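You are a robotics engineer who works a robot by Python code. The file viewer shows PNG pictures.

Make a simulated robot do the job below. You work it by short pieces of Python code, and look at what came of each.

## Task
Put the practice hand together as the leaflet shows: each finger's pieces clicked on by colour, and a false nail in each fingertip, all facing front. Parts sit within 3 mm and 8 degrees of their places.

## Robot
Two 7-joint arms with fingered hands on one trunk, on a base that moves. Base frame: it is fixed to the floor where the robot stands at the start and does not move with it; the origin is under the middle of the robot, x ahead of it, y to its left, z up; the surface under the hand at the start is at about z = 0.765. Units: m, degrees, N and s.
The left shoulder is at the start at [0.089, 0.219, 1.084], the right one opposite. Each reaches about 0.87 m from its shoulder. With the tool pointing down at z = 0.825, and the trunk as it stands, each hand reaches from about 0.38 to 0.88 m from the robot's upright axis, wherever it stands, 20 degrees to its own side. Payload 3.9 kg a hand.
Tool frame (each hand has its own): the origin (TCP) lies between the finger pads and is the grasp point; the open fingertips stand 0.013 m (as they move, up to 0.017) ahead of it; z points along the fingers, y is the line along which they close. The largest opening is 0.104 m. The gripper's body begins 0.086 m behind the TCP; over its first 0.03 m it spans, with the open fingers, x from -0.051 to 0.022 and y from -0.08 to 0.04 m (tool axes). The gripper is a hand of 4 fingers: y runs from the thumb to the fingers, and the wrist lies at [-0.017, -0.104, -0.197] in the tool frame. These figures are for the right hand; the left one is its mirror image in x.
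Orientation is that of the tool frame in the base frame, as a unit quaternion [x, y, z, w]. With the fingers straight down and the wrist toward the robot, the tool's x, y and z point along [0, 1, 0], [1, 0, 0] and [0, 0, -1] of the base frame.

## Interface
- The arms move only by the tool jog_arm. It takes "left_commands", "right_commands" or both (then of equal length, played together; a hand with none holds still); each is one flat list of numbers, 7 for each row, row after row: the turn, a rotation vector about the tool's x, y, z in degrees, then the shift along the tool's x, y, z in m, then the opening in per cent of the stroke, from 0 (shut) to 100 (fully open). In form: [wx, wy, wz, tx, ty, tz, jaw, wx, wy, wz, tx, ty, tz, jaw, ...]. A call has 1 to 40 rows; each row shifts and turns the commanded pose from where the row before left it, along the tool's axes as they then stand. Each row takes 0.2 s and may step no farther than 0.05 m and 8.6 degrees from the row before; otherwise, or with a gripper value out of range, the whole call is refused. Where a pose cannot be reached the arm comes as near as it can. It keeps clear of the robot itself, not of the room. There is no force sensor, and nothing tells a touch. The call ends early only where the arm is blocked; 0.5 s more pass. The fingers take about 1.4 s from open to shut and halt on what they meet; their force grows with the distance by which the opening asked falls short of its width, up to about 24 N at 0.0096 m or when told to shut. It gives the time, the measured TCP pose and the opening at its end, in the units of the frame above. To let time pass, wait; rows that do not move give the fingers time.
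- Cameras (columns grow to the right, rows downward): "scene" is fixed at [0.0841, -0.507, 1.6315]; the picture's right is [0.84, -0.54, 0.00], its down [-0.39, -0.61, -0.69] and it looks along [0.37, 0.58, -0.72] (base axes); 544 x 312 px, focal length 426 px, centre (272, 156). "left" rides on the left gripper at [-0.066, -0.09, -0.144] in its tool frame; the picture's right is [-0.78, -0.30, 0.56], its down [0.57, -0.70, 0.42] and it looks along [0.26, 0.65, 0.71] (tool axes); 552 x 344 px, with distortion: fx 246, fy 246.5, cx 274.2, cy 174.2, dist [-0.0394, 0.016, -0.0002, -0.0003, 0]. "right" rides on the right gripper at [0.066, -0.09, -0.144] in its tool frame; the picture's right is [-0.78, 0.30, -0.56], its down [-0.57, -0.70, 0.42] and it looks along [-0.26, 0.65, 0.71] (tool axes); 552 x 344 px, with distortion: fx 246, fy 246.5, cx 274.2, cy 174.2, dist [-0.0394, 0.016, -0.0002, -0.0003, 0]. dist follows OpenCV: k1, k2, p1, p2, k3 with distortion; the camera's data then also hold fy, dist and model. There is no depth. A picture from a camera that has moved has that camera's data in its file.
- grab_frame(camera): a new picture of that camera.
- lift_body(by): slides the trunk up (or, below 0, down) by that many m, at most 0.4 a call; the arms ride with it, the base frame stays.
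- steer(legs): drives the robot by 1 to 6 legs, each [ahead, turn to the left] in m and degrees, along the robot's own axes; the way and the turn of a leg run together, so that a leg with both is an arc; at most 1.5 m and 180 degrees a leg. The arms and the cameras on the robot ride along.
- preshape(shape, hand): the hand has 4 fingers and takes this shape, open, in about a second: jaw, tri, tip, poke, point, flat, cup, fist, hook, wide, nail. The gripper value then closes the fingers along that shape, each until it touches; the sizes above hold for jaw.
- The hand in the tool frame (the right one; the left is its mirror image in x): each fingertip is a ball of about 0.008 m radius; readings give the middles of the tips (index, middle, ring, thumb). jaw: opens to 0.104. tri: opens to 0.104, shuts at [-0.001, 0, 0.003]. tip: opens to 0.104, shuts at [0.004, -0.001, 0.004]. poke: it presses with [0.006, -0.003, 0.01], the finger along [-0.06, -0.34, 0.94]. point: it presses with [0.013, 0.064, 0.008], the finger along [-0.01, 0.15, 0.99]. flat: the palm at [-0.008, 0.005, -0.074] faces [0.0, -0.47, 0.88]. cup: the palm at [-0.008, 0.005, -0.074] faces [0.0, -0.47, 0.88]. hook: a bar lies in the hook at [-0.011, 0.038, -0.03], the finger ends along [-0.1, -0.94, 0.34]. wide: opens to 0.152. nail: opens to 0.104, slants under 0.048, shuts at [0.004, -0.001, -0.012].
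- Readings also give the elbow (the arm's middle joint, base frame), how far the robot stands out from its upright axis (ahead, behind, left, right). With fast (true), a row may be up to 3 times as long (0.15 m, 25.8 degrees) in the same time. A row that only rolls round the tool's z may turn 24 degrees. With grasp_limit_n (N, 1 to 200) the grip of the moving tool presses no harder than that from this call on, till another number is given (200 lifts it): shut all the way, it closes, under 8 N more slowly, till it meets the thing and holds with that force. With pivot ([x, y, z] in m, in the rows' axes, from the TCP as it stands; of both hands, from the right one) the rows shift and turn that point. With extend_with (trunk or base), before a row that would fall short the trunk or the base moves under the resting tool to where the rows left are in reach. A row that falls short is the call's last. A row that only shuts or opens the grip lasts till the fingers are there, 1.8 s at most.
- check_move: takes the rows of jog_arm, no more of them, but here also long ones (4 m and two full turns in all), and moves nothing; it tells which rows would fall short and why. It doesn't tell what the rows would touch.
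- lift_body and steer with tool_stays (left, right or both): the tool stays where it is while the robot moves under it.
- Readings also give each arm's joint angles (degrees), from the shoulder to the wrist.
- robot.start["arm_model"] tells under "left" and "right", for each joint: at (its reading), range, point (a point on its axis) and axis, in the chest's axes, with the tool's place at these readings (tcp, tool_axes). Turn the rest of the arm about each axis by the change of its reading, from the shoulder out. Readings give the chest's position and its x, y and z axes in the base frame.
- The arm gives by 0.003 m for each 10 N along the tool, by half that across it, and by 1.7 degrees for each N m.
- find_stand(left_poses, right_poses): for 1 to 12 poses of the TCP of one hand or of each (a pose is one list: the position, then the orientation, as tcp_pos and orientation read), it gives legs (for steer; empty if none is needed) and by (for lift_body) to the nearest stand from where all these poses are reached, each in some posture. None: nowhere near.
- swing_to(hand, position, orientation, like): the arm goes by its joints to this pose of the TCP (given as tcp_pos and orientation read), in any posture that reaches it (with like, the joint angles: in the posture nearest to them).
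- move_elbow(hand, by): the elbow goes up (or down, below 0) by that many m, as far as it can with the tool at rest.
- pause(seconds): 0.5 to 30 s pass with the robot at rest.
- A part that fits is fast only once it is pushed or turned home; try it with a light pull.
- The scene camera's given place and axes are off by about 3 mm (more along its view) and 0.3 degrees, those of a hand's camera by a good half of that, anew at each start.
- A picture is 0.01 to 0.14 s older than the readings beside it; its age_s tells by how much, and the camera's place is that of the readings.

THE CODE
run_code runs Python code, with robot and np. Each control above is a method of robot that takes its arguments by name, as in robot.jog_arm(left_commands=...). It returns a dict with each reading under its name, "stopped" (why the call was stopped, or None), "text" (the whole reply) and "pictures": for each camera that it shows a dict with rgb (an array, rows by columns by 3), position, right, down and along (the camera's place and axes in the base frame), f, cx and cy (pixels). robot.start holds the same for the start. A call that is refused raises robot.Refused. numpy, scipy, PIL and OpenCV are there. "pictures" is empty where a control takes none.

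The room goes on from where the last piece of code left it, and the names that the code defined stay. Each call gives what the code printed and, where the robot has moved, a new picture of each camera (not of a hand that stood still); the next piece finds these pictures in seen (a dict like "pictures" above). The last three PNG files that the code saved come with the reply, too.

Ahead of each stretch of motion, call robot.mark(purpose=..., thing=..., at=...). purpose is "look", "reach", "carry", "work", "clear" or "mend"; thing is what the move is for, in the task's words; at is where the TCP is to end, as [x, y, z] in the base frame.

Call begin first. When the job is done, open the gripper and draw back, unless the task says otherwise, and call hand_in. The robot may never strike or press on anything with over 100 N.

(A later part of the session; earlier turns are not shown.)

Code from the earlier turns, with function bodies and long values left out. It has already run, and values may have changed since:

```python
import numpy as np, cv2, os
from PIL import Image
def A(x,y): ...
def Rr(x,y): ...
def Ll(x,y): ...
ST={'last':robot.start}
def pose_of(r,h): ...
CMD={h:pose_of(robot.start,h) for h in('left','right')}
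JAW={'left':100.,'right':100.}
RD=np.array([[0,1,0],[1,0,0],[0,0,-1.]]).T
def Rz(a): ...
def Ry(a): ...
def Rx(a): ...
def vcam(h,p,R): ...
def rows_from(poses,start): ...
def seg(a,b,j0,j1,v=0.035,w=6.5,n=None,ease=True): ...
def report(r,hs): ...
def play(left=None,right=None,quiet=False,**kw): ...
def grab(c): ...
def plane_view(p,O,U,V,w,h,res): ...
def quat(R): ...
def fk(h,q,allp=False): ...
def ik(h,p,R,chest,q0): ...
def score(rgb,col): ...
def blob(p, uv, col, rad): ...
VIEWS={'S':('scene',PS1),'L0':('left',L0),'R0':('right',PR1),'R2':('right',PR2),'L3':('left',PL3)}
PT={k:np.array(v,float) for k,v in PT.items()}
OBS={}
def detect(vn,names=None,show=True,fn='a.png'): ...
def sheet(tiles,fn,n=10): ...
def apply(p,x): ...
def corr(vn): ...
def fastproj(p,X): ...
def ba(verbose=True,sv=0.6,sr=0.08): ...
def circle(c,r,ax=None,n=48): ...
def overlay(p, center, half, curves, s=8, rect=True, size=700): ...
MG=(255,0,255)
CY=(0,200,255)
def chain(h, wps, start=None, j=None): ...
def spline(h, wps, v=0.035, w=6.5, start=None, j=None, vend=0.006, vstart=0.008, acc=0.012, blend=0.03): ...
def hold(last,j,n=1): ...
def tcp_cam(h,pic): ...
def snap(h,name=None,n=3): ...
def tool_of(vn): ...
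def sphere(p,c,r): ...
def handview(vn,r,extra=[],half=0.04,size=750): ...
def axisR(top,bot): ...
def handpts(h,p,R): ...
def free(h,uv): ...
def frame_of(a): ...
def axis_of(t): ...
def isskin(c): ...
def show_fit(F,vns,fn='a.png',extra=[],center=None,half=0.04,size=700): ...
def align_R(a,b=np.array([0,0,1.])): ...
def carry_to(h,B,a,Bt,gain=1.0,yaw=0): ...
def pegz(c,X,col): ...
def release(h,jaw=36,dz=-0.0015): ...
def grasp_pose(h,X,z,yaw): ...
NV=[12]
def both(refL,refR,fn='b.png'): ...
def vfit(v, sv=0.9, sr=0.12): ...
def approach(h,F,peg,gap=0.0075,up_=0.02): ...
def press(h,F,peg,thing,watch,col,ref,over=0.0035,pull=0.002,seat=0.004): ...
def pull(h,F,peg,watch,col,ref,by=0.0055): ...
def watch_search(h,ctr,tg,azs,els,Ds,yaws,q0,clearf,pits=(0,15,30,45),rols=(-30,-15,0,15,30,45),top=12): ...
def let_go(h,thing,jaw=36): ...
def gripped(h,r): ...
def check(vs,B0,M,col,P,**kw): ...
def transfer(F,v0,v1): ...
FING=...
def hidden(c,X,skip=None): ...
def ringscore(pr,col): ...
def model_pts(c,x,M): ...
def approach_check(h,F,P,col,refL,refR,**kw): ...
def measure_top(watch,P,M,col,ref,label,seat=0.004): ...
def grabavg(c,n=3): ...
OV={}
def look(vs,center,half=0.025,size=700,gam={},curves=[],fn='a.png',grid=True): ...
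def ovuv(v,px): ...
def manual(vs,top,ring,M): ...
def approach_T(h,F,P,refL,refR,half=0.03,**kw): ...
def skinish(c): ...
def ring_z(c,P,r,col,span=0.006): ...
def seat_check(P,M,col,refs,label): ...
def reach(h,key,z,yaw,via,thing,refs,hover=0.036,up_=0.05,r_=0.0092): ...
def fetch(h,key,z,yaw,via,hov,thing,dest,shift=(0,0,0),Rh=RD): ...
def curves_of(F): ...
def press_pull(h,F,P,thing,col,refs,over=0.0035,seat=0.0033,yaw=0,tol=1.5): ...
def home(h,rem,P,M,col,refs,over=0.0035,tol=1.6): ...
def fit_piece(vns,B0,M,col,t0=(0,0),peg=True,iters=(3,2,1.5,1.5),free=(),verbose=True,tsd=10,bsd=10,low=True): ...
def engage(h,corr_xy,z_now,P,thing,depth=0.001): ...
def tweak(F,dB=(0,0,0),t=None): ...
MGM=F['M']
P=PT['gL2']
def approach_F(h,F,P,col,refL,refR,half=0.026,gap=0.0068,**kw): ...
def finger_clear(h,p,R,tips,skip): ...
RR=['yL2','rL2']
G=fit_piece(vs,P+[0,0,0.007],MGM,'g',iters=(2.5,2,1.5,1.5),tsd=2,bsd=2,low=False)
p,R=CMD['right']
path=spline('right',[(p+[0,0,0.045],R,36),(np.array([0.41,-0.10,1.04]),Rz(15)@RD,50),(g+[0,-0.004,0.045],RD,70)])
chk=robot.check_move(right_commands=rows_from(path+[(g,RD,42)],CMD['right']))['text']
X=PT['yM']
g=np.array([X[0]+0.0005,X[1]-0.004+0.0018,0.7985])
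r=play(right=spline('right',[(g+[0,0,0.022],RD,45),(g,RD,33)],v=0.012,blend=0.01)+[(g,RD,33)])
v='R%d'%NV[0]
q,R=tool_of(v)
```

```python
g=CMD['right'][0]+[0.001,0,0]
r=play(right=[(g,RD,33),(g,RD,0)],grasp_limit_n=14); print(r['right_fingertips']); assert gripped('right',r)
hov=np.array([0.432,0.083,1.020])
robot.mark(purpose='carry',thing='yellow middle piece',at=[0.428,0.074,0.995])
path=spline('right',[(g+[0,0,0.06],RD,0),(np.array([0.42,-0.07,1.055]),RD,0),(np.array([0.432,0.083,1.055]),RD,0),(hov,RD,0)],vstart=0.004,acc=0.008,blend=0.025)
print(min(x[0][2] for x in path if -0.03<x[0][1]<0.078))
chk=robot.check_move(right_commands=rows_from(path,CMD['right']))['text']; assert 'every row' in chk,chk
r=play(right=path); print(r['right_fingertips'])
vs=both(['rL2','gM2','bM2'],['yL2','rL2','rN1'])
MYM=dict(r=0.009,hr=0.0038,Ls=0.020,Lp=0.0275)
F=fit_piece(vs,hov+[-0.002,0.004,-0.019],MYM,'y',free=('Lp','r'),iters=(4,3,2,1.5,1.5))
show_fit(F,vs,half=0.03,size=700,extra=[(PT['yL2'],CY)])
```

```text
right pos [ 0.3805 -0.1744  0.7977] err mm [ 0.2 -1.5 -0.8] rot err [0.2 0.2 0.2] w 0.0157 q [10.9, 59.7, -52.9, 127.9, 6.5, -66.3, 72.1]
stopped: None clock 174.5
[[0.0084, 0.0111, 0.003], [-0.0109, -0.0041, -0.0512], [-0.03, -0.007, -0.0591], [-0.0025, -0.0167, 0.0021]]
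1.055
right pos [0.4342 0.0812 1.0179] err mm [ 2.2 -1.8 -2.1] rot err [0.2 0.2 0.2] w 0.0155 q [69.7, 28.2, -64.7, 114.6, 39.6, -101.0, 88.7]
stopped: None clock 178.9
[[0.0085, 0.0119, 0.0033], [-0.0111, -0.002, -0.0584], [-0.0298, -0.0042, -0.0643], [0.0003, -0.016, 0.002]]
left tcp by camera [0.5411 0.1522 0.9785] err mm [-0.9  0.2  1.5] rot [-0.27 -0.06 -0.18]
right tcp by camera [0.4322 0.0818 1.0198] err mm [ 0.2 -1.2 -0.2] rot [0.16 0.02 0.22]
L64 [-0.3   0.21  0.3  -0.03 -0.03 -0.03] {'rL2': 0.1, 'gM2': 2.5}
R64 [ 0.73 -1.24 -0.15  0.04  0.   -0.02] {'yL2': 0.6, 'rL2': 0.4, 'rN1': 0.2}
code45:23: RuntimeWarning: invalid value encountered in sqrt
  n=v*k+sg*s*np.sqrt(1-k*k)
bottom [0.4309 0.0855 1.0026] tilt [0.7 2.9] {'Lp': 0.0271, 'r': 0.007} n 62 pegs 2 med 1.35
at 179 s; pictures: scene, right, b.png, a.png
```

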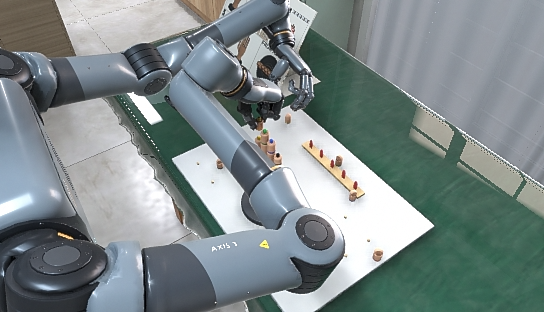

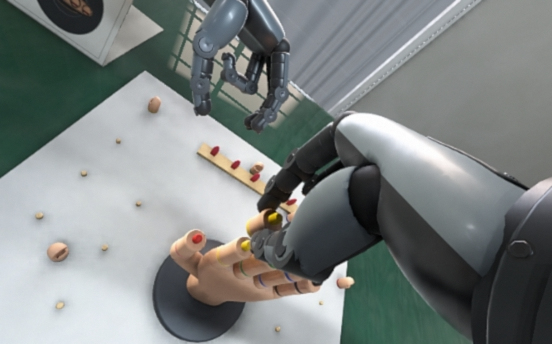

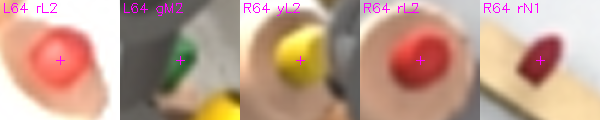

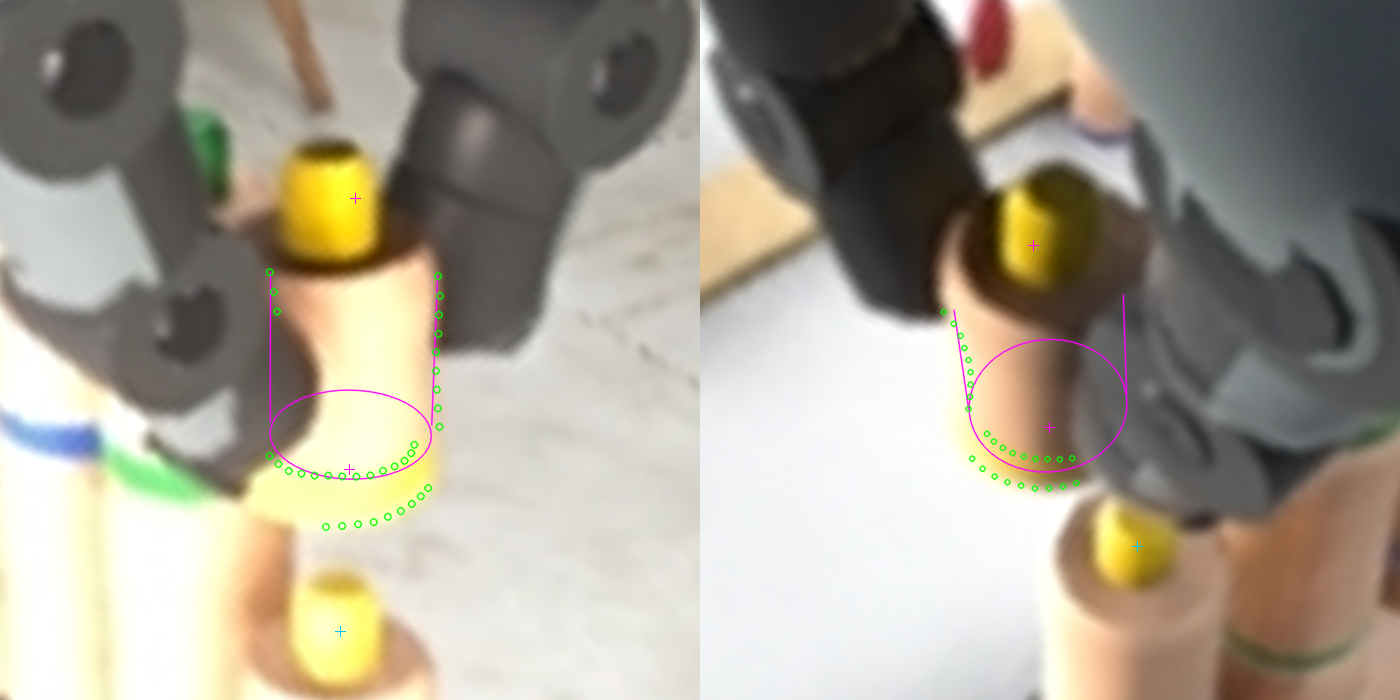

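```python
for v in vs: OV[v]=(F['B']+[0,0,0.012],0.03,700)
OBS.pop((vs[1],'yL2'),None); vfit(vs[1])
Fm=manual(vs,[(331,203),(1051,228)],[(334,425),(1052,384)],MYM)
P=PT['yL2']
look(vs,P+[0.002,0.004,0.022],half=0.03,curves=curves_of(Fm)+[(P,CY)],gam={vs[1]:0.9})
p,R=pose_of(r,'right'); print('seated',finger_clear('right',p+P-Fm['B']-[0,0,0.0033],R,r['right_fingertips'],'y'))
```

```text
R64 [ 0.22 -0.86  0.26  0.06  0.02  0.01] {'rL2': 0.1, 'rN1': 0.0}
manual [0.432  0.0845 1.0033] [ 0.7 -0.1] 0.0254 [array([-0.1, -0.3]), array([-0.3,  0.1])] [array([-0.1, -0.2]), array([-0.2,  0. ])]
seated {}
at 179 s; pictures: a.png
```

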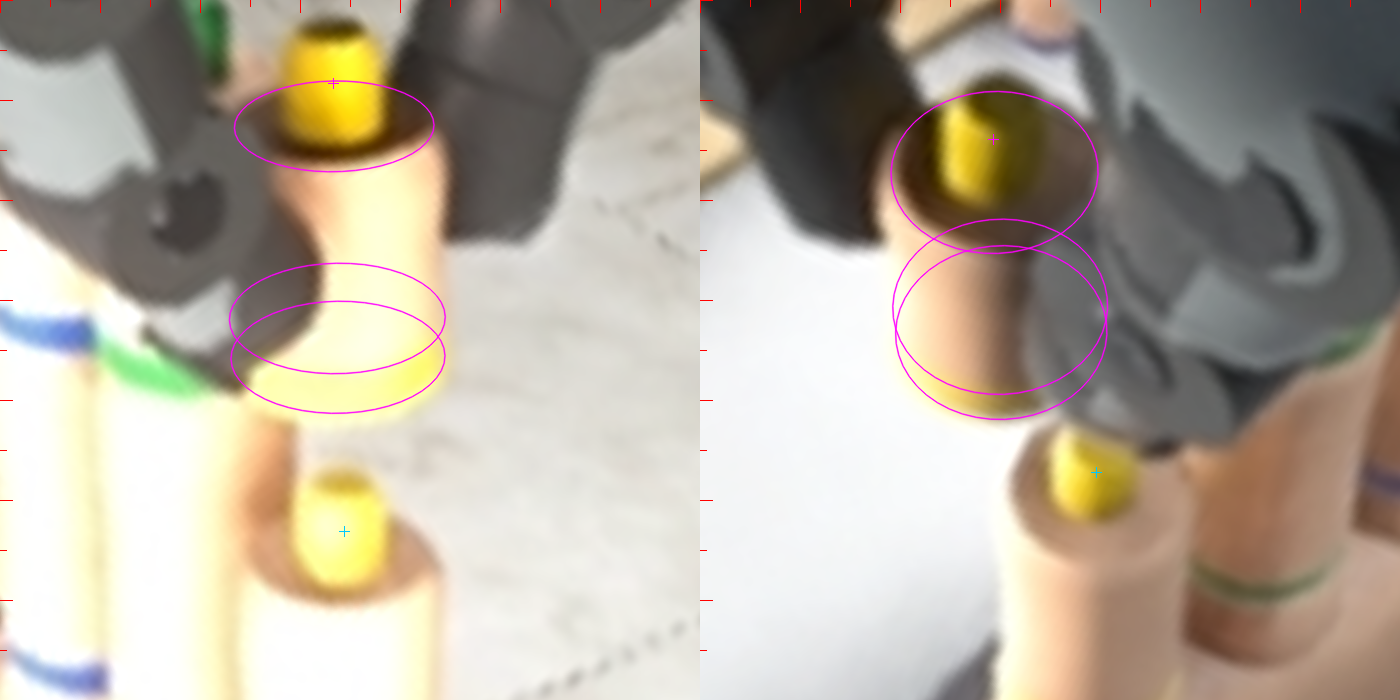

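```python
Fm=tweak(Fm,(0,0,-0.6)); Fm['M']['Lp']+=0.0006; MYM=Fm['M']
G,vs=approach_T('right',Fm,P,['rL2'],['rL2','rN1'],half=0.026,gap=0.007)
```

```text
right pos [0.4275 0.0748 1.0028] err mm [ 0.8 -1.4 -0.9] rot err [-0.2  0.1  0.2] w 0.0156 q [67.8, 29.3, -66.7, 116.5, 37.0, -100.5, 89.7]
stopped: None clock 180.2
[[0.0085, 0.0119, 0.0033], [-0.0111, -0.002, -0.0584], [-0.0298, -0.0042, -0.0643], [0.0012, -0.0156, 0.0024]]
left tcp by camera [0.541  0.1525 0.9785] err mm [-1.   0.5  1.5] rot [-0.28 -0.06 -0.18]
right tcp by camera [0.4265 0.0751 1.0029] err mm [-0.2 -1.1 -0.8] rot [-0.17 -0.02  0.17]
L65 [-0.27  0.16  0.09 -0.01 -0.02  0.01] {'rL2': 0.0}
R65 [ 0.39 -0.66  0.25  0.04  0.02  0.  ] {'rL2': 0.1, 'rN1': 0.3}
by transfer [-0.5 -0.2  6.5] [-0.   0.3]
at 180 s; pictures: scene, right, b.png, a.png
```

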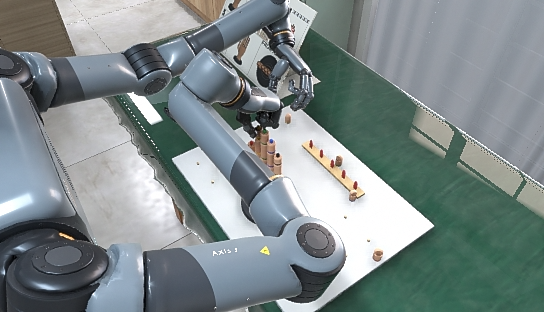

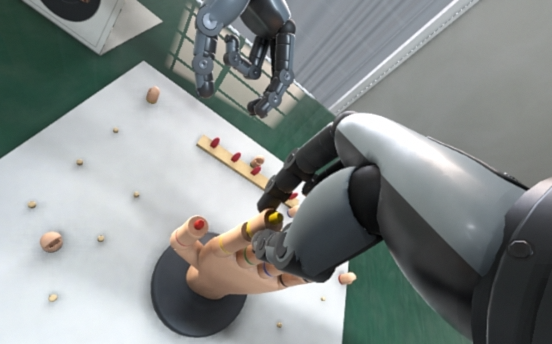

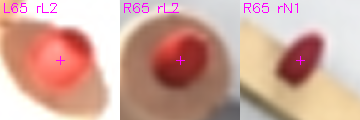

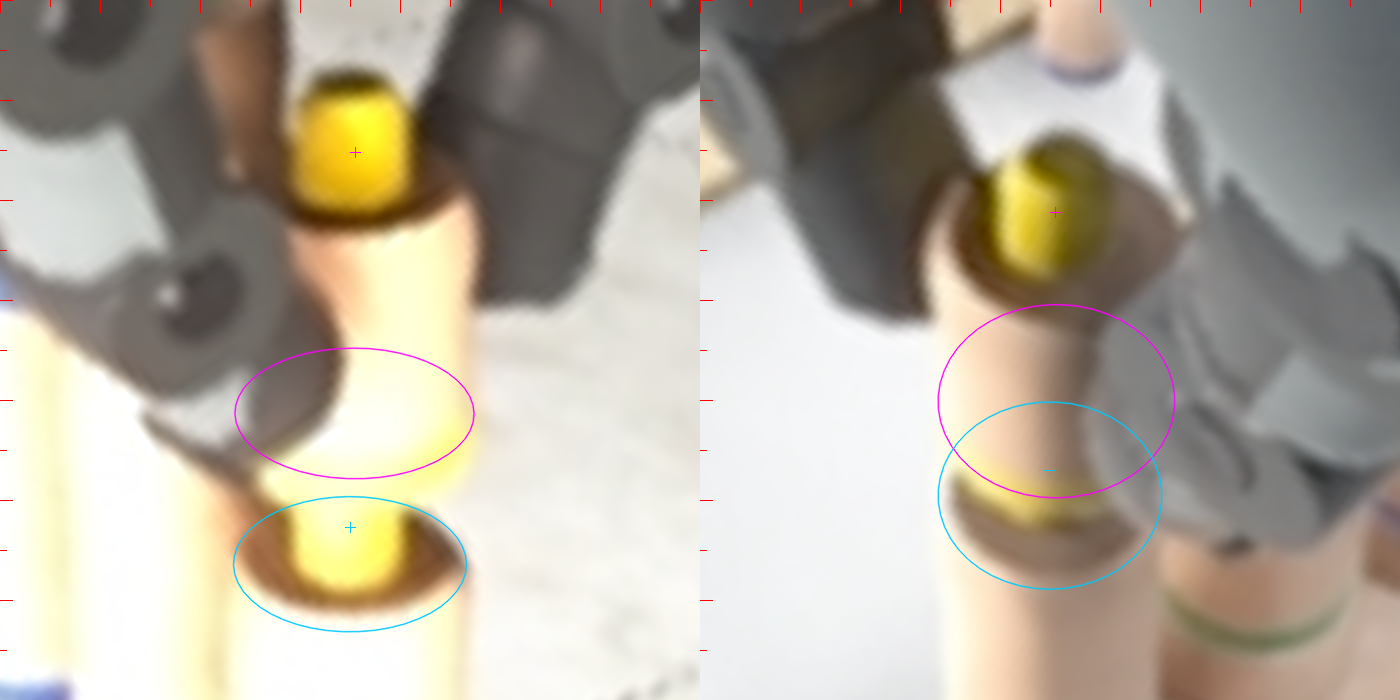

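```python
if engage('right',(0.0005,0.0004),G['B'][2],P,'yellow middle piece',depth=0.0012):
    ok=home('right',0.0040,P,MYM,'y',(['rL2'],['rL2','rN1']))
else:
    vs=both(['rL2'],['rL2','rN1']); look(vs,P+[0,0,0.014],half=0.026,curves=[(P,CY)])
```

```text
right pos [0.4279 0.0749 0.9977] err mm [ 0.7 -1.7 -0.7] rot err [-0.1 -0.2  0.2] w 0.0156 q [67.4, 29.3, -67.2, 116.5, 36.3, -100.1, 89.9]
stopped: None clock 181.4
give mm 0.2 before -0.9
right pos [0.4269 0.0763 0.9946] err mm [-0.3 -0.3  3.7] rot err [-0.1 -0.2  0.2] w 0.0157 q [67.6, 29.5, -68.3, 116.2, 36.1, -99.1, 90.5]
stopped: None clock 182.4
[[0.0085, 0.0119, 0.0033], [-0.0111, -0.002, -0.0584], [-0.0298, -0.0042, -0.0643], [0.0, -0.0149, 0.0012]]
pressed L66 ring off (mm) 1.15 band 4.6 n 21
pressed R66 ring off (mm) 1.2 band 4.9 n 16
right pos [0.4273 0.0763 0.9931] err mm [ 0.1 -0.3 -3.8] rot err [-0.4  0.2  0.2] w 0.0155 q [67.7, 29.6, -68.0, 116.5, 36.6, -99.6, 90.3]
stopped: None clock 183.0
pulled L67 ring off (mm) 1.4 band 4.3 n 23
pulled R67 ring off (mm) 1.1 band 4.9 n 17
holds
at 183 s; pictures: scene, right, b.png, a.png
```

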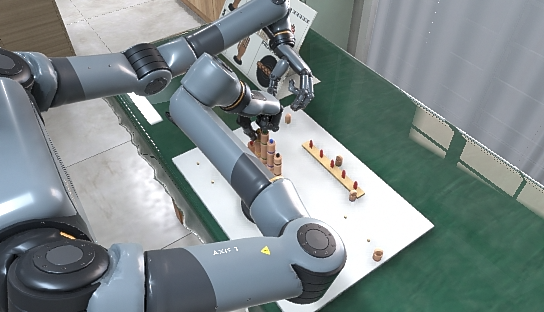

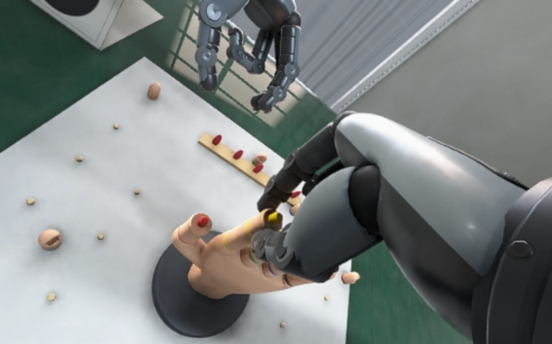

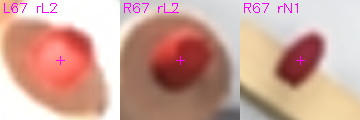

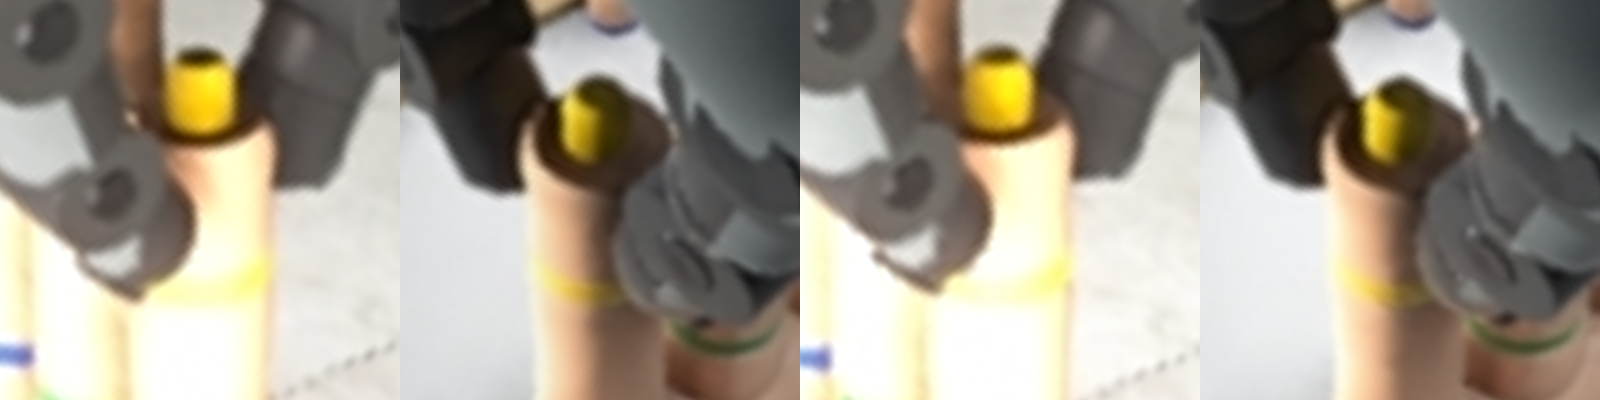

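```python
PT['yM2']=PT['yL2']+[0,0,MYM['Lp']-0.0025]; FING['y']=(PT['yH'][:2],0.0094,PT['yM2'][2]-0.004)
TIP={'g':np.array([0.6595,0.0545]),'b':np.array([0.615,-0.0565]),'r':np.array([0.553,-0.216]),'y':np.array([0.642,0.272]),'k':np.array([0.386,0.220])}
def views_of(X,n=6):
    out=[]
    for v,(cam,p) in VIEWS.items():
        if cam=='scene': continue
        c=corr(v); d=(X-c['position'])@c['along']
        if d<0.1: continue
        uv=fastproj(c,X[None])[0]
        if not(12<uv[0]<540 and 12<uv[1]<332): continue
        px=c['rgb'][int(uv[1]),int(uv[0])].astype(float)
        if not isskin(px): continue
        r_=X-c['position']; out.append((np.linalg.norm(r_),v,np.degrees(np.arctan2(r_[1],r_[0])),np.degrees(np.arcsin(-r_[2]/np.linalg.norm(r_)))))
    out.sort(); sel=[]
    for o in out:
        if all(abs(o[2]-s[2])+abs(o[3]-s[3])>12 for s in sel): sel.append(o)
    return sel[:n]
T=[]
for k,xy in TIP.items():
    X=np.r_[xy,0.794]; sel=views_of(X); print(k,[(s[1],round(s[0],2),round(s[2]),round(s[3])) for s in sel]); row=[]
    for s in sel:
        im=overlay(corr(s[1]),X,0.02,[],size=260); cv2.putText(im,f'{k} {s[1]} az{s[2]:.0f} el{s[3]:.0f}',(3,14),0,0.45,MG,1); row.append(im)
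    T+=row+[np.zeros((260,260,3),np.uint8)]*(6-len(row))
sheet(T,'a.png',6)
```

```text
g [('L15', np.float64(0.31), -31, 39), ('R51', np.float64(0.31), 59, 37), ('L11', np.float64(0.35), -21, 28), ('R21', np.float64(0.39), 55, 47), ('R37', np.float64(0.42), 8, 25), ('L21', np.float64(0.43), 1, 41)]
b [('R51', np.float64(0.23), 51, 55), ('R63', np.float64(0.36), 9, 24), ('R37', np.float64(0.38), -10, 28), ('L21', np.float64(0.42), -21, 43), ('L10', np.float64(0.43), -6, 47), ('R66', np.float64(0.48), -35, 45)]
r [('L10', np.float64(0.43), -40, 47), ('L21', np.float64(0.45), -50, 40), ('R0', np.float64(0.48), -33, 78), ('R52', np.float64(0.56), -58, 44), ('L32', np.float64(0.58), -89, 35), ('R2', np.float64(0.62), -18, 74)]
y [('L3', np.float64(0.34), 19, 52), ('R46', np.float64(0.45), 59, 25), ('R35', np.float64(0.48), 34, 39), ('R57', np.float64(0.5), 27, 46), ('L0', np.float64(0.52), 42, 61), ('R21', np.float64(0.54), 73, 32)]
k [('R66', np.float64(0.35), 58, 75), ('R49', np.float64(0.38), 70, 67), ('R21', np.float64(0.49), 108, 35)]
at 183 s; pictures: a.png
```

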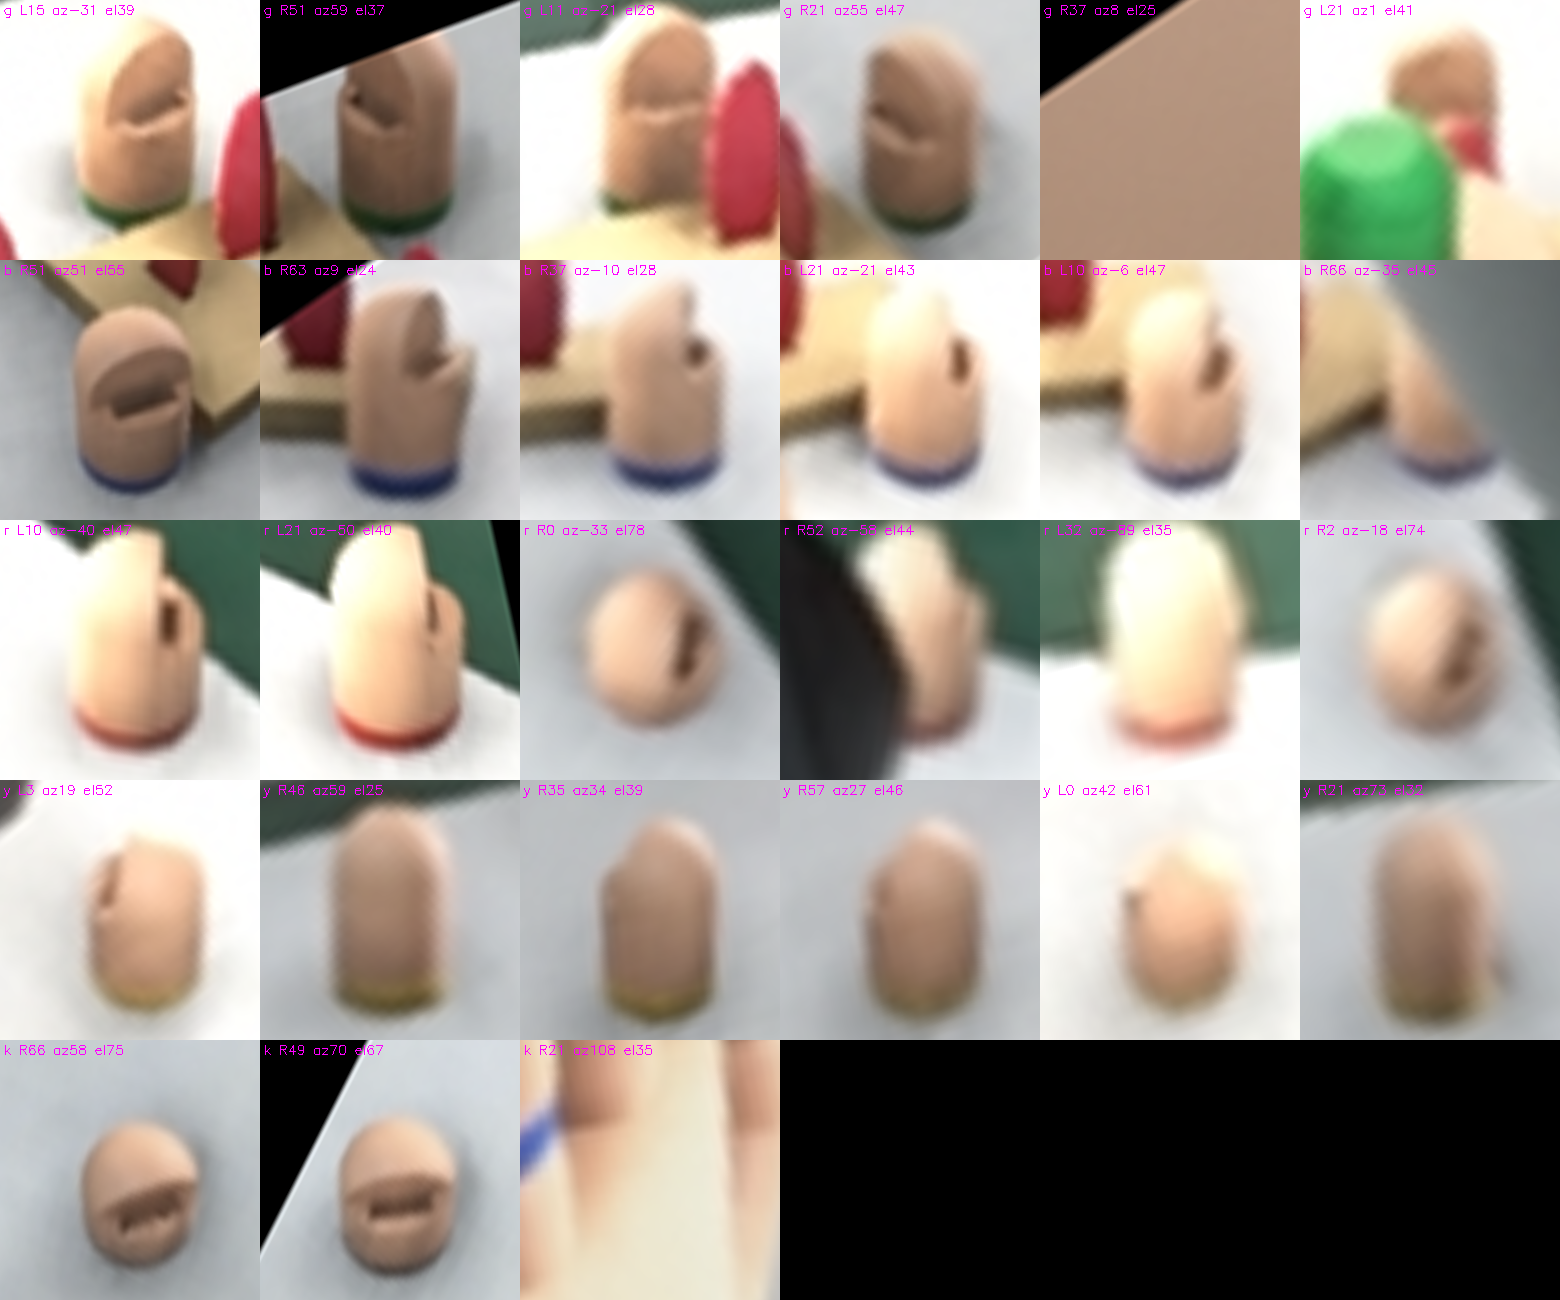

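```python
def topview(c,xy,z,az=180,half=0.013,size=260):
    # plane z seen from above, turned so that azimuth az points down in the picture
    f=np.array([np.cos(np.radians(az)),np.sin(np.radians(az)),0]); r=np.array([-f[1],f[0],0])
    g=(np.arange(size)-size/2+.5)*2*half/size
    X=np.r_[xy[:2],z]+g[None,:,None]*r+g[:,None,None]*f
    uv=fastproj(c,X.reshape(-1,3)).reshape(size,size,2).astype(np.float32)
    return cv2.remap(c['rgb'],uv[...,0],uv[...,1],cv2.INTER_CUBIC)
def slot_yaw(c,xy,z,az,d=0.0050,wl=0.0042,wd=0.0022,it=3):
    for _ in range(it):
        im=topview(c,xy,z,az).astype(float).mean(2); im=np.log(im+20); gy,gx=np.gradient(cv2.GaussianBlur(im,(0,0),3))
        g=(np.arange(260)-129.5)*1e-4; X,Y=np.meshgrid(g,g)
        w=np.exp(-(X/wl)**4)*np.exp(-((Y-d)/wd)**4)*(gy>0)
        a=0.5*np.degrees(np.arctan2(2*(w*gx*gy).sum(),(w*(gy*gy-gx*gx)).sum())); az=az+a
    return az
def tiles_yaw(k,xy,z,az,vs,**kw):
    T=[]
    for v in vs:
        c=corr(v); a=slot_yaw(c,xy,z,az,**kw); im=topview(c,xy,z,az).copy()
        im=np.clip((im.astype(float)-im.min())*255/(np.percentile(im,99)-im.min()),0,255).astype(np.uint8)
        cv2.circle(im,(130,130),90,CY,1); cv2.line(im,(0,200),(25,200),MG,1); cv2.line(im,(235,200),(260,200),MG,1)
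        cv2.putText(im,f'{k} {v} {az:.0f}->{a:.1f}',(3,14),0,0.5,MG,1); T.append(im)
    return T
MT={'g':dict(r=0.0091,hr=0.0038,Ls=0.018),'b':dict(r=0.0087,hr=0.0038,Ls=0.018),'r':dict(r=0.0098,hr=0.0038,Ls=0.018),'y':dict(r=0.0087,hr=0.0038,Ls=0.018),'k':dict(r=0.008,hr=0.0038,Ls=0.016)}
FSAVE=dict(FING); FING={}
for k,vv in(('g',['L15','R51','L3','R21']),('b',['R51','R63','L10','R0']),('r',['L10','R0','L21']),('y',['L3','R46','R35','L0']),('k',['R66','R49','R61'])):
    Fx=fit_piece(vv,np.r_[TIP[k],0.780],MT[k],k,tsd=0.05,bsd=1.5,iters=(2.5,2,1.5),free=('r',),low=False); TIP[k]=Fx['B'][:2]; MT[k]['rfit']=Fx['M']['r']
FING=FSAVE
T=tiles_yaw('g',TIP['g'],0.799,186,['L15','R51','L3','R21','R0','R8'])+tiles_yaw('b',TIP['b'],0.799,249,['R51','R63','L10','R0','R62','L6'])+tiles_yaw('r',TIP['r'],0.80,225,['L10','R0','L6','R2','L13','L12'])+tiles_yaw('k',TIP['k'],0.797,255,['R66','R49','R61','R52','R47','R64'])
sheet(T,'a.png',6)
```

```text
bottom [0.66   0.0528 0.7821] tilt [-0. -0.] {'r': 0.0089} n 128 pegs 0 med 0.4
bottom [ 0.6142 -0.0584  0.7817] tilt [-0. -0.] {'r': 0.0088} n 102 pegs 0 med 0.56
bottom [ 0.5521 -0.2166  0.78  ] tilt [-0. -0.] {'r': 0.01} n 42 pegs 0 med 0.27
bottom [0.6406 0.2689 0.784 ] tilt [-0. -0.] {'r': 0.0087} n 87 pegs 0 med 0.32
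bottom [0.3859 0.2168 0.7914] tilt [-0.  0.] {'r': 0.0086} n 74 pegs 0 med 0.56
at 183 s; pictures: a.png
```

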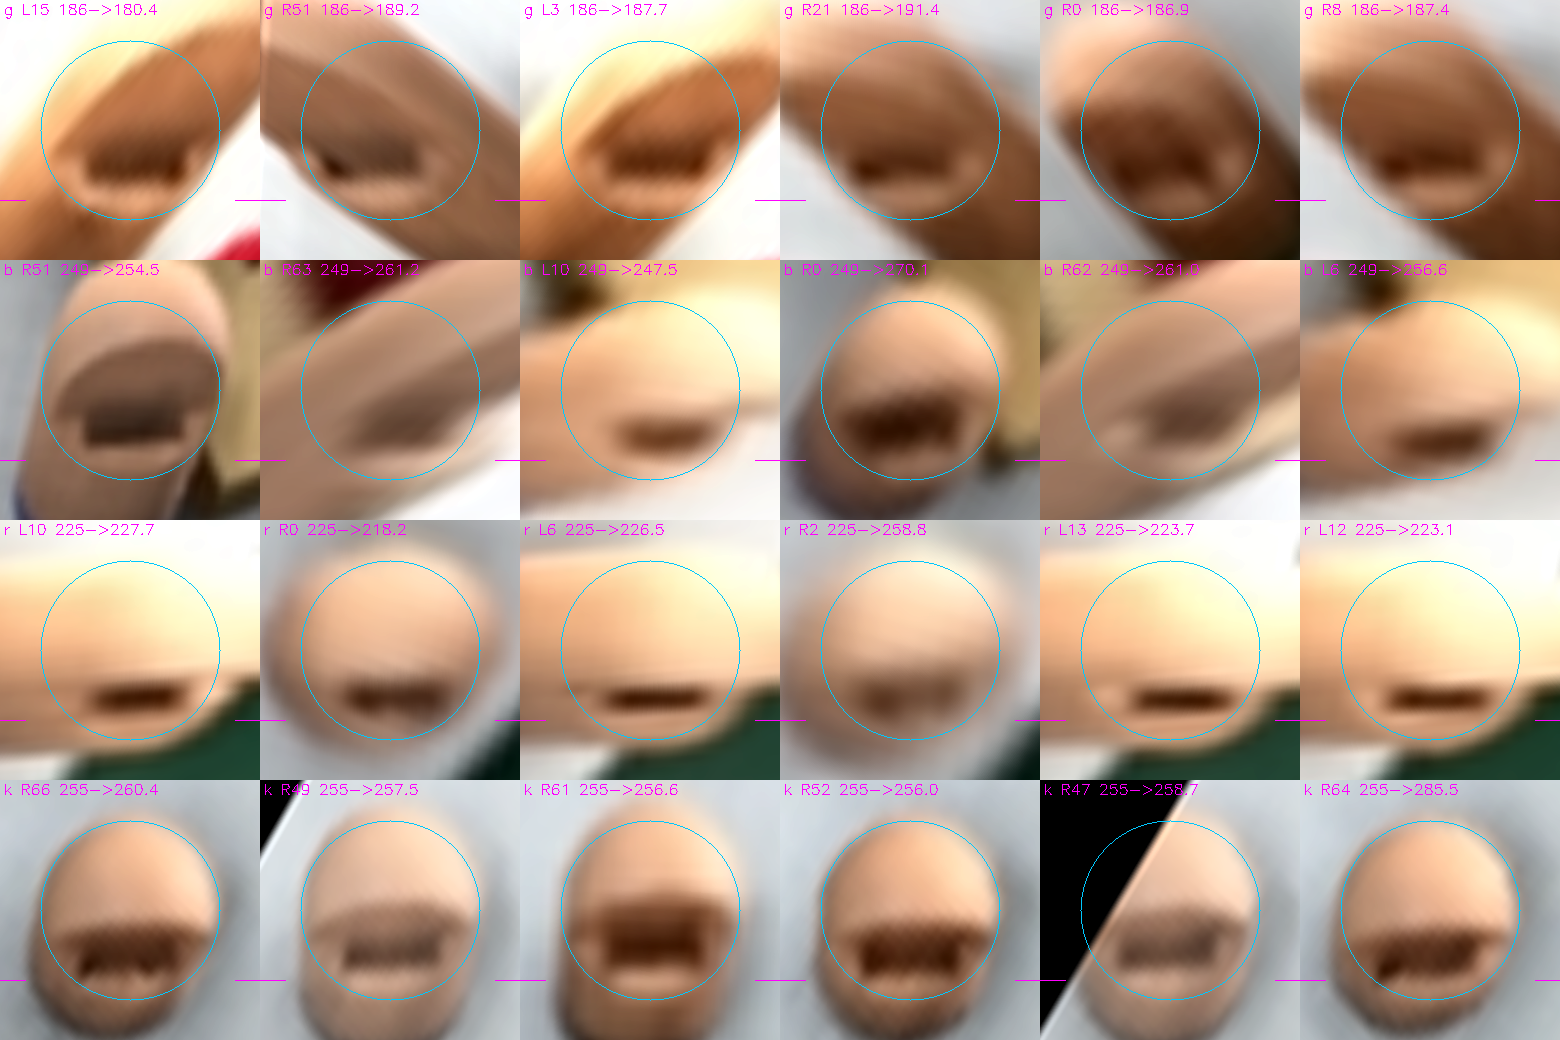

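```python
FSAVE=dict(FING); FING={}
for k,vv in(('g',['L15','R51','L3','R21']),('b',['R51','R63','L10','R0']),('r',['L10','R0','L21']),('y',['L3','R46','R35','L0']),('k',['R66','R49','R61'])):
    Fx=fit_piece(vv,np.r_[TIP[k]+([0.0015,0.003] if k=='k' else 0),0.7812],MT[k],k,tsd=0.05,bsd=np.array([2,2,0.1]),iters=(2.5,2,1.5),low=False); TIP[k]=Fx['B'][:2]
FING=FSAVE
FACE={'g':186.5,'b':254.,'r':225.,'y':94.,'k':257.}; FRONT=182.1
POFF={'right':np.array([0.0042,-0.002,0]),'left':np.array([-0.0042,-0.002,0])}
def pinch_pose(h,xy,z,yaw,R=None):
    R=Rz(yaw)@RD if R is None else R
    return np.r_[xy[:2],z]-R@(POFF[h]+[0,0,0.003]),R
def reach_tip(h,k,yaw,via,thing,up_=0.055,hover=0.038,z=0.7938,refs=('rN1','rN2','rN3','rN4','rN5'),jaw=40):
    g,Rg=pinch_pose(h,TIP[k],z,yaw); p,R=CMD[h]
    robot.mark(purpose='reach',thing=thing,at=g.tolist())
    path=spline(h,[(p+[0,0,up_],R,JAW[h])]+[(np.array(v[0]),Rz(v[1])@RD,jaw) for v in via]+[(g+[0,0,hover],Rg,jaw)])
    chk=robot.check_move(**{h+'_commands':rows_from(path+[(g,Rg,jaw)],CMD[h])})['text']
    if 'every row' not in chk: print(chk); return None
    r=play(**{h:path}); return tip_look(h,k,refs)
def tip_look(h,k,refs=()):
    NV[0]+=1; v=h[0].upper()+str(NV[0]); snap(h,v)
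    if refs: T=detect(v,list(refs)); vfit(v)
    global FING
    FS=FING; FING={}
    Fx=fit_piece([v],np.r_[TIP[k],0.7812],MT[k],k,tsd=0.05,bsd=np.array([3,3,0.1]),iters=(3,2,1.5),low=False); FING=FS
    q,R=tool_of(v); print('known',TIP[k],'in tool',R.T@(Fx['B']-q))
    im1=handview(v,ST['last'],[(circle(Fx['B']+[0,0,0.0038],MT[k]['r']),MG)],half=0.055,size=520)
    im2=cv2.resize(tiles_yaw(k,Fx['B'],0.7995,FACE[k],[v])[0],(520,520)); sheet([im1,im2],'a.png',2)
    return v,Fx
let_go('right','yellow middle piece')
out=reach_tip('right','r',78,[((0.47,-0.02,1.05),20),((0.54,-0.18,0.97),65)],'red fingertip',refs=('rN3','rN4','rN5'))
```

```text
bottom [0.66   0.0528 0.7822] tilt [-0. -0.] {} n 128 pegs 0 med 0.5
bottom [ 0.6143 -0.0583  0.7813] tilt [-0. -0.] {} n 102 pegs 0 med 0.53
bottom [ 0.5532 -0.2182  0.7812] tilt [-0. -0.] {} n 58 pegs 0 med 0.6
bottom [0.6405 0.2688 0.7812] tilt [-0. -0.] {} n 72 pegs 0 med 0.29
bottom [0.3875 0.2203 0.7812] tilt [ 0. -0.] {} n 56 pegs 0 med 1.1
right pos [ 0.5582 -0.2191  0.8348] err mm [ 0.4 -2.   0. ] rot err [ 0.2  0.1 -0.2] w 0.0412 q [47.7, 48.5, -44.4, 72.0, 97.9, -67.3, -60.4]
stopped: None clock 189.3
right tcp by camera [ 0.558  -0.2179  0.8355] err mm [ 0.2 -0.7  0.7] rot [ 0.43 -0.03 -0.03]
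R68 [-0.2   0.76  0.17 -0.08 -0.03  0.01] {'rN3': 0.4, 'rN4': 2.1, 'rN5': 10.4}
bottom [ 0.5552 -0.2148  0.7812] tilt [ 0. -0.] {} n 18 pegs 0 med 0.32
known [ 0.5532 -0.2182] in tool [0.0037 0.0028 0.0536]
at 189 s; pictures: scene, right, a.png
```

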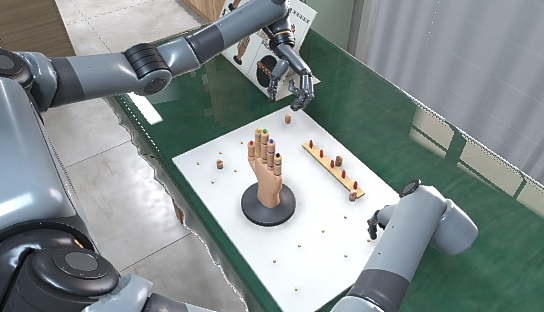

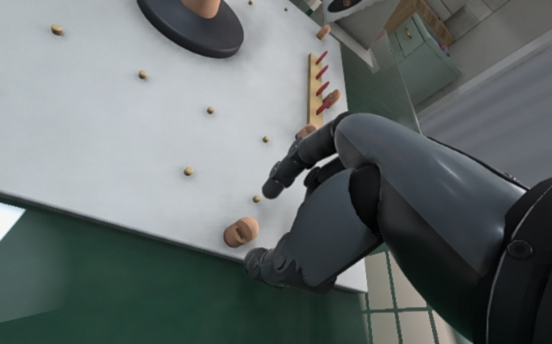

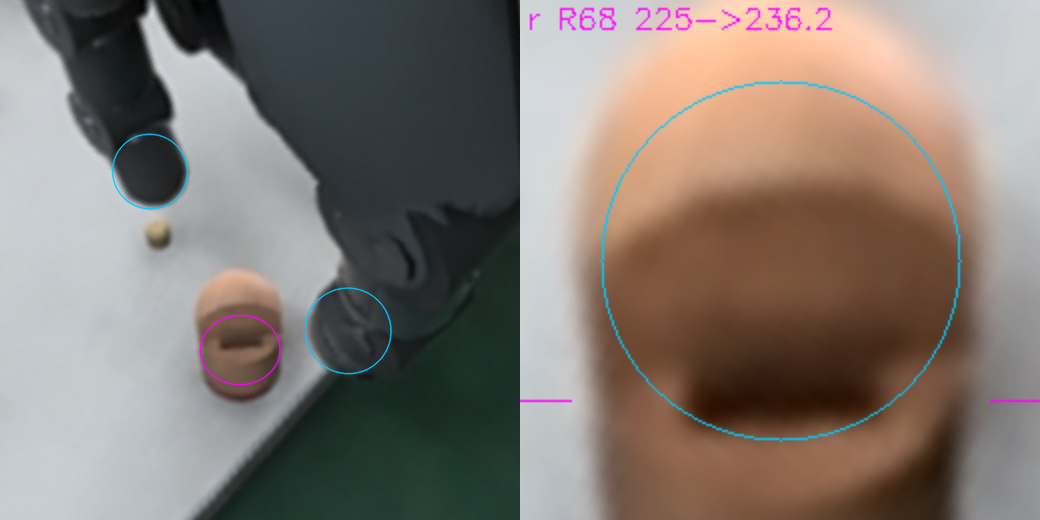

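```python
v=out[0]; TIP['r']=np.array([0.5535,-0.2163]); print(slot_yaw(corr(v),TIP['r'],0.7995,225,d=0.0056))
def descend_tip(h,k,v,z=0.7938,jaw=33):
    q,R=tool_of(v); p,Rc=CMD[h]; e=0.5*(q+np.array(ST['last'][h+'_tcp_pos']))-p; e[2]=0
    g,Rg=pinch_pose(h,TIP[k],z,0,Rc); g=g-(q-p)*[1,1,0]*0.8
    r=play(**{h:spline(h,[(g+[0,0,0.024],Rg,JAW[h]),(g,Rg,jaw)],v=0.012,blend=0.008)+[(g,Rg,jaw)]}); print(r[h+'_fingertips'])
    NV[0]+=1; v=h[0].upper()+str(NV[0]); snap(h,v); q,R=tool_of(v); X=np.r_[TIP[k],0.785]; print('in tool',R.T@(X-q))
    im1=handview(v,r,[(circle(X,MT[k]['r']),MG)],half=0.035,size=620)
    im2=cv2.resize(tiles_yaw(k,X,0.7995,FACE[k],[v])[0],(620,620)); sheet([im1,im2],'a.png',2); return v
v=descend_tip('right','r',v,jaw=35)
```

```text
228.21312030494218
right pos [ 0.5584 -0.2158  0.7968] err mm [ 0.7 -1.8  0. ] rot err [ 0.2  0.1 -0.2] w 0.0368 q [46.5, 44.7, -45.2, 67.0, 96.6, -65.2, -64.0]
stopped: None clock 190.8
[[0.0093, 0.0256, 0.0036], [-0.0117, -0.0028, -0.0447], [-0.0307, -0.0072, -0.0542], [-0.0005, -0.0265, 0.0035]]
right tcp by camera [ 0.5582 -0.2157  0.7961] err mm [ 0.5 -1.7 -0.7] rot [ 0.43  0.12 -0.15]
in tool [ 0.0044 -0.0016  0.0111]
at 191 s; pictures: scene, right, a.png
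```

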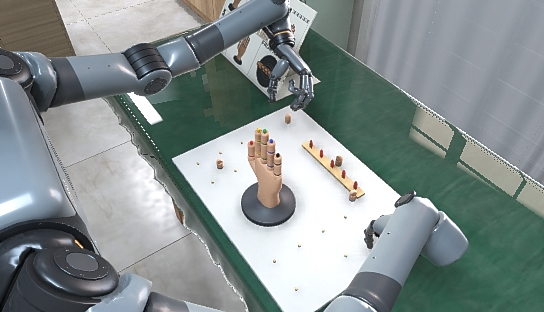

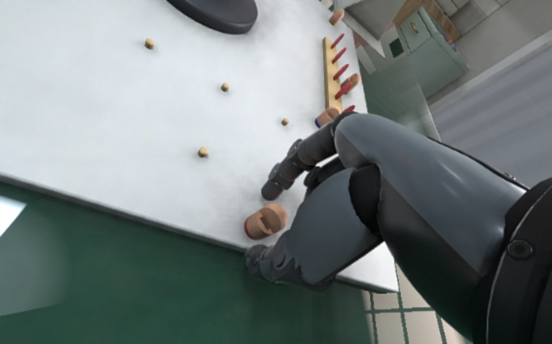

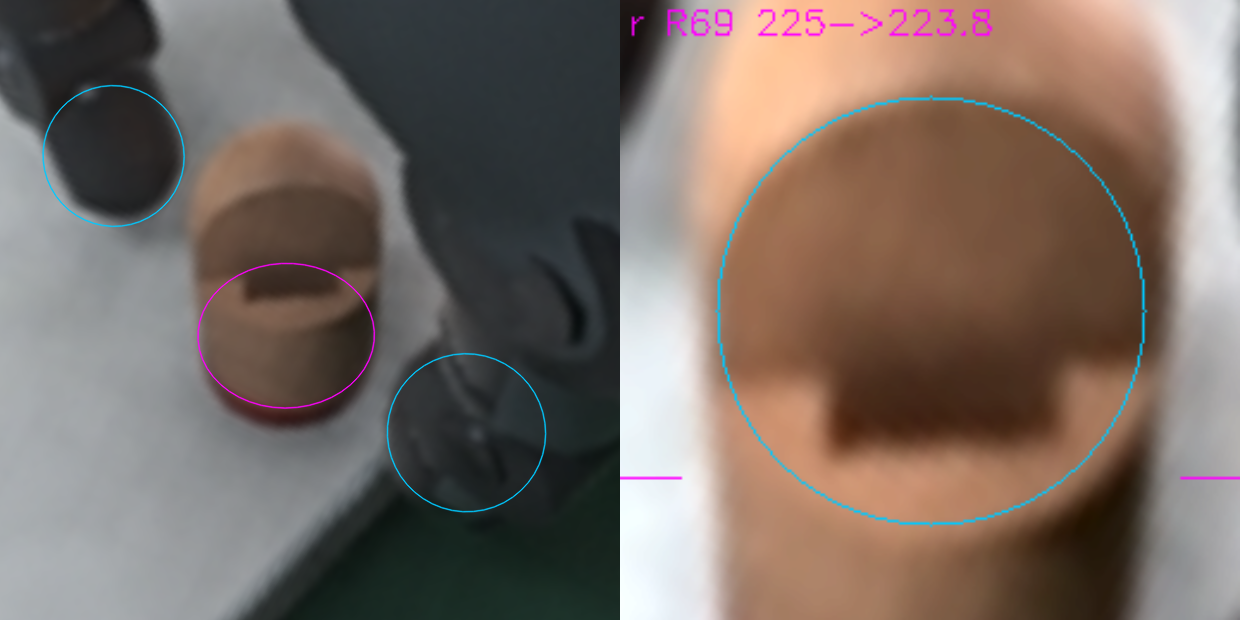

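```python
FACE['r']=228.
def fetch_tip(h,k,via,hovB,thing,dest,z=0.7938,Rz_extra=0,limit=14):
    g,Rg=CMD[h]; r=play(**{h:[(g,Rg,0)]},grasp_limit_n=limit); print(r[h+'_fingertips']); t=np.array(r[h+'_fingertips']); assert np.linalg.norm((t[0]-t[3])[:2])>0.023
    B=np.r_[TIP[k],0.7812]; rot=(FRONT-FACE[k]+180)%360-180
    Q=Rz(rot); Rh=Q@Rg; ph=np.array(hovB)+Q@(g-B); print('hand yaw',np.degrees(np.arctan2(Rh[1,1],Rh[0,1])).round(1),ph)
    robot.mark(purpose='carry',thing=thing,at=(np.array(dest)+Q@(g-B)).tolist())
    wps=[(g+[0,0,0.06],Rg,0)]+[(np.array(v[0]),Rz(rot*v[1])@Rg,0) for v in via]+[(ph,Rh,0)]
    path=spline(h,wps,vstart=0.004,acc=0.008,blend=0.025)
    chk=robot.check_move(**{h+'_commands':rows_from(path,CMD[h])})['text']; assert 'every row' in chk,chk
    r=play(**{h:path}); print(r[h+'_fingertips']); return r
P=PT['rL2']; hovB=P+[0.003,0.008,0.022]
fetch_tip('right','r',[((0.50,-0.07,1.06),0.7),((0.435,0.122,1.065),1)],hovB,'red fingertip',P-[0,0,0.003])
vs=both(['rL2','gM2','bM2','yM2'],['rL2','yM2','gM2','bM2'])
look(vs,P+[0.002,0.004,0.024],half=0.035,curves=[(P,CY),(circle(hovB+[0,0,0.0038],0.0098),MG)],gam={vs[1]:0.8})
```

```text
right pos [ 0.5583 -0.2152  0.7967] err mm [ 0.6 -1.2 -0.1] rot err [ 0.2  0.1 -0.2] w 0.0121 q [46.6, 44.7, -45.2, 67.0, 96.6, -65.2, -63.9]
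stopped: None clock 192.5
[[0.0085, 0.01, 0.0039], [-0.0105, -0.0033, -0.0515], [-0.0307, -0.0067, -0.0589], [-0.0012, -0.0173, 0.0021]]
hand yaw 32.1 [0.4334 0.1163 0.9769]
right pos [0.434  0.1136 0.9764] err mm [ 0.6 -2.7 -0.5] rot err [ 0.1 -0.2  0. ] w 0.011 q [67.4, 32.2, -68.7, 113.1, 42.0, -75.6, 61.7]
stopped: None clock 197.8
[[0.0085, 0.01, 0.0039], [-0.0105, -0.0022, -0.0581], [-0.0299, -0.004, -0.0648], [-0.0001, -0.0162, 0.0023]]
left tcp by camera [0.5413 0.1526 0.9786] err mm [-0.7  0.6  1.6] rot [-0.32  0.06 -0.32]
right tcp by camera [0.4349 0.1141 0.9772] err mm [ 1.5 -2.2  0.3] rot [ 0.09 -0.26 -0.08]
L70 [ 0.21 -0.43  0.02  0.03  0.01 -0.02] {'rL2': 0.0}
R70 [-0.77  0.36 -0.21 -0.06 -0.08 -0.04] {'rL2': 0.3, 'gM2': 0.1}
at 198 s; pictures: scene, right, b.png, a.png
```

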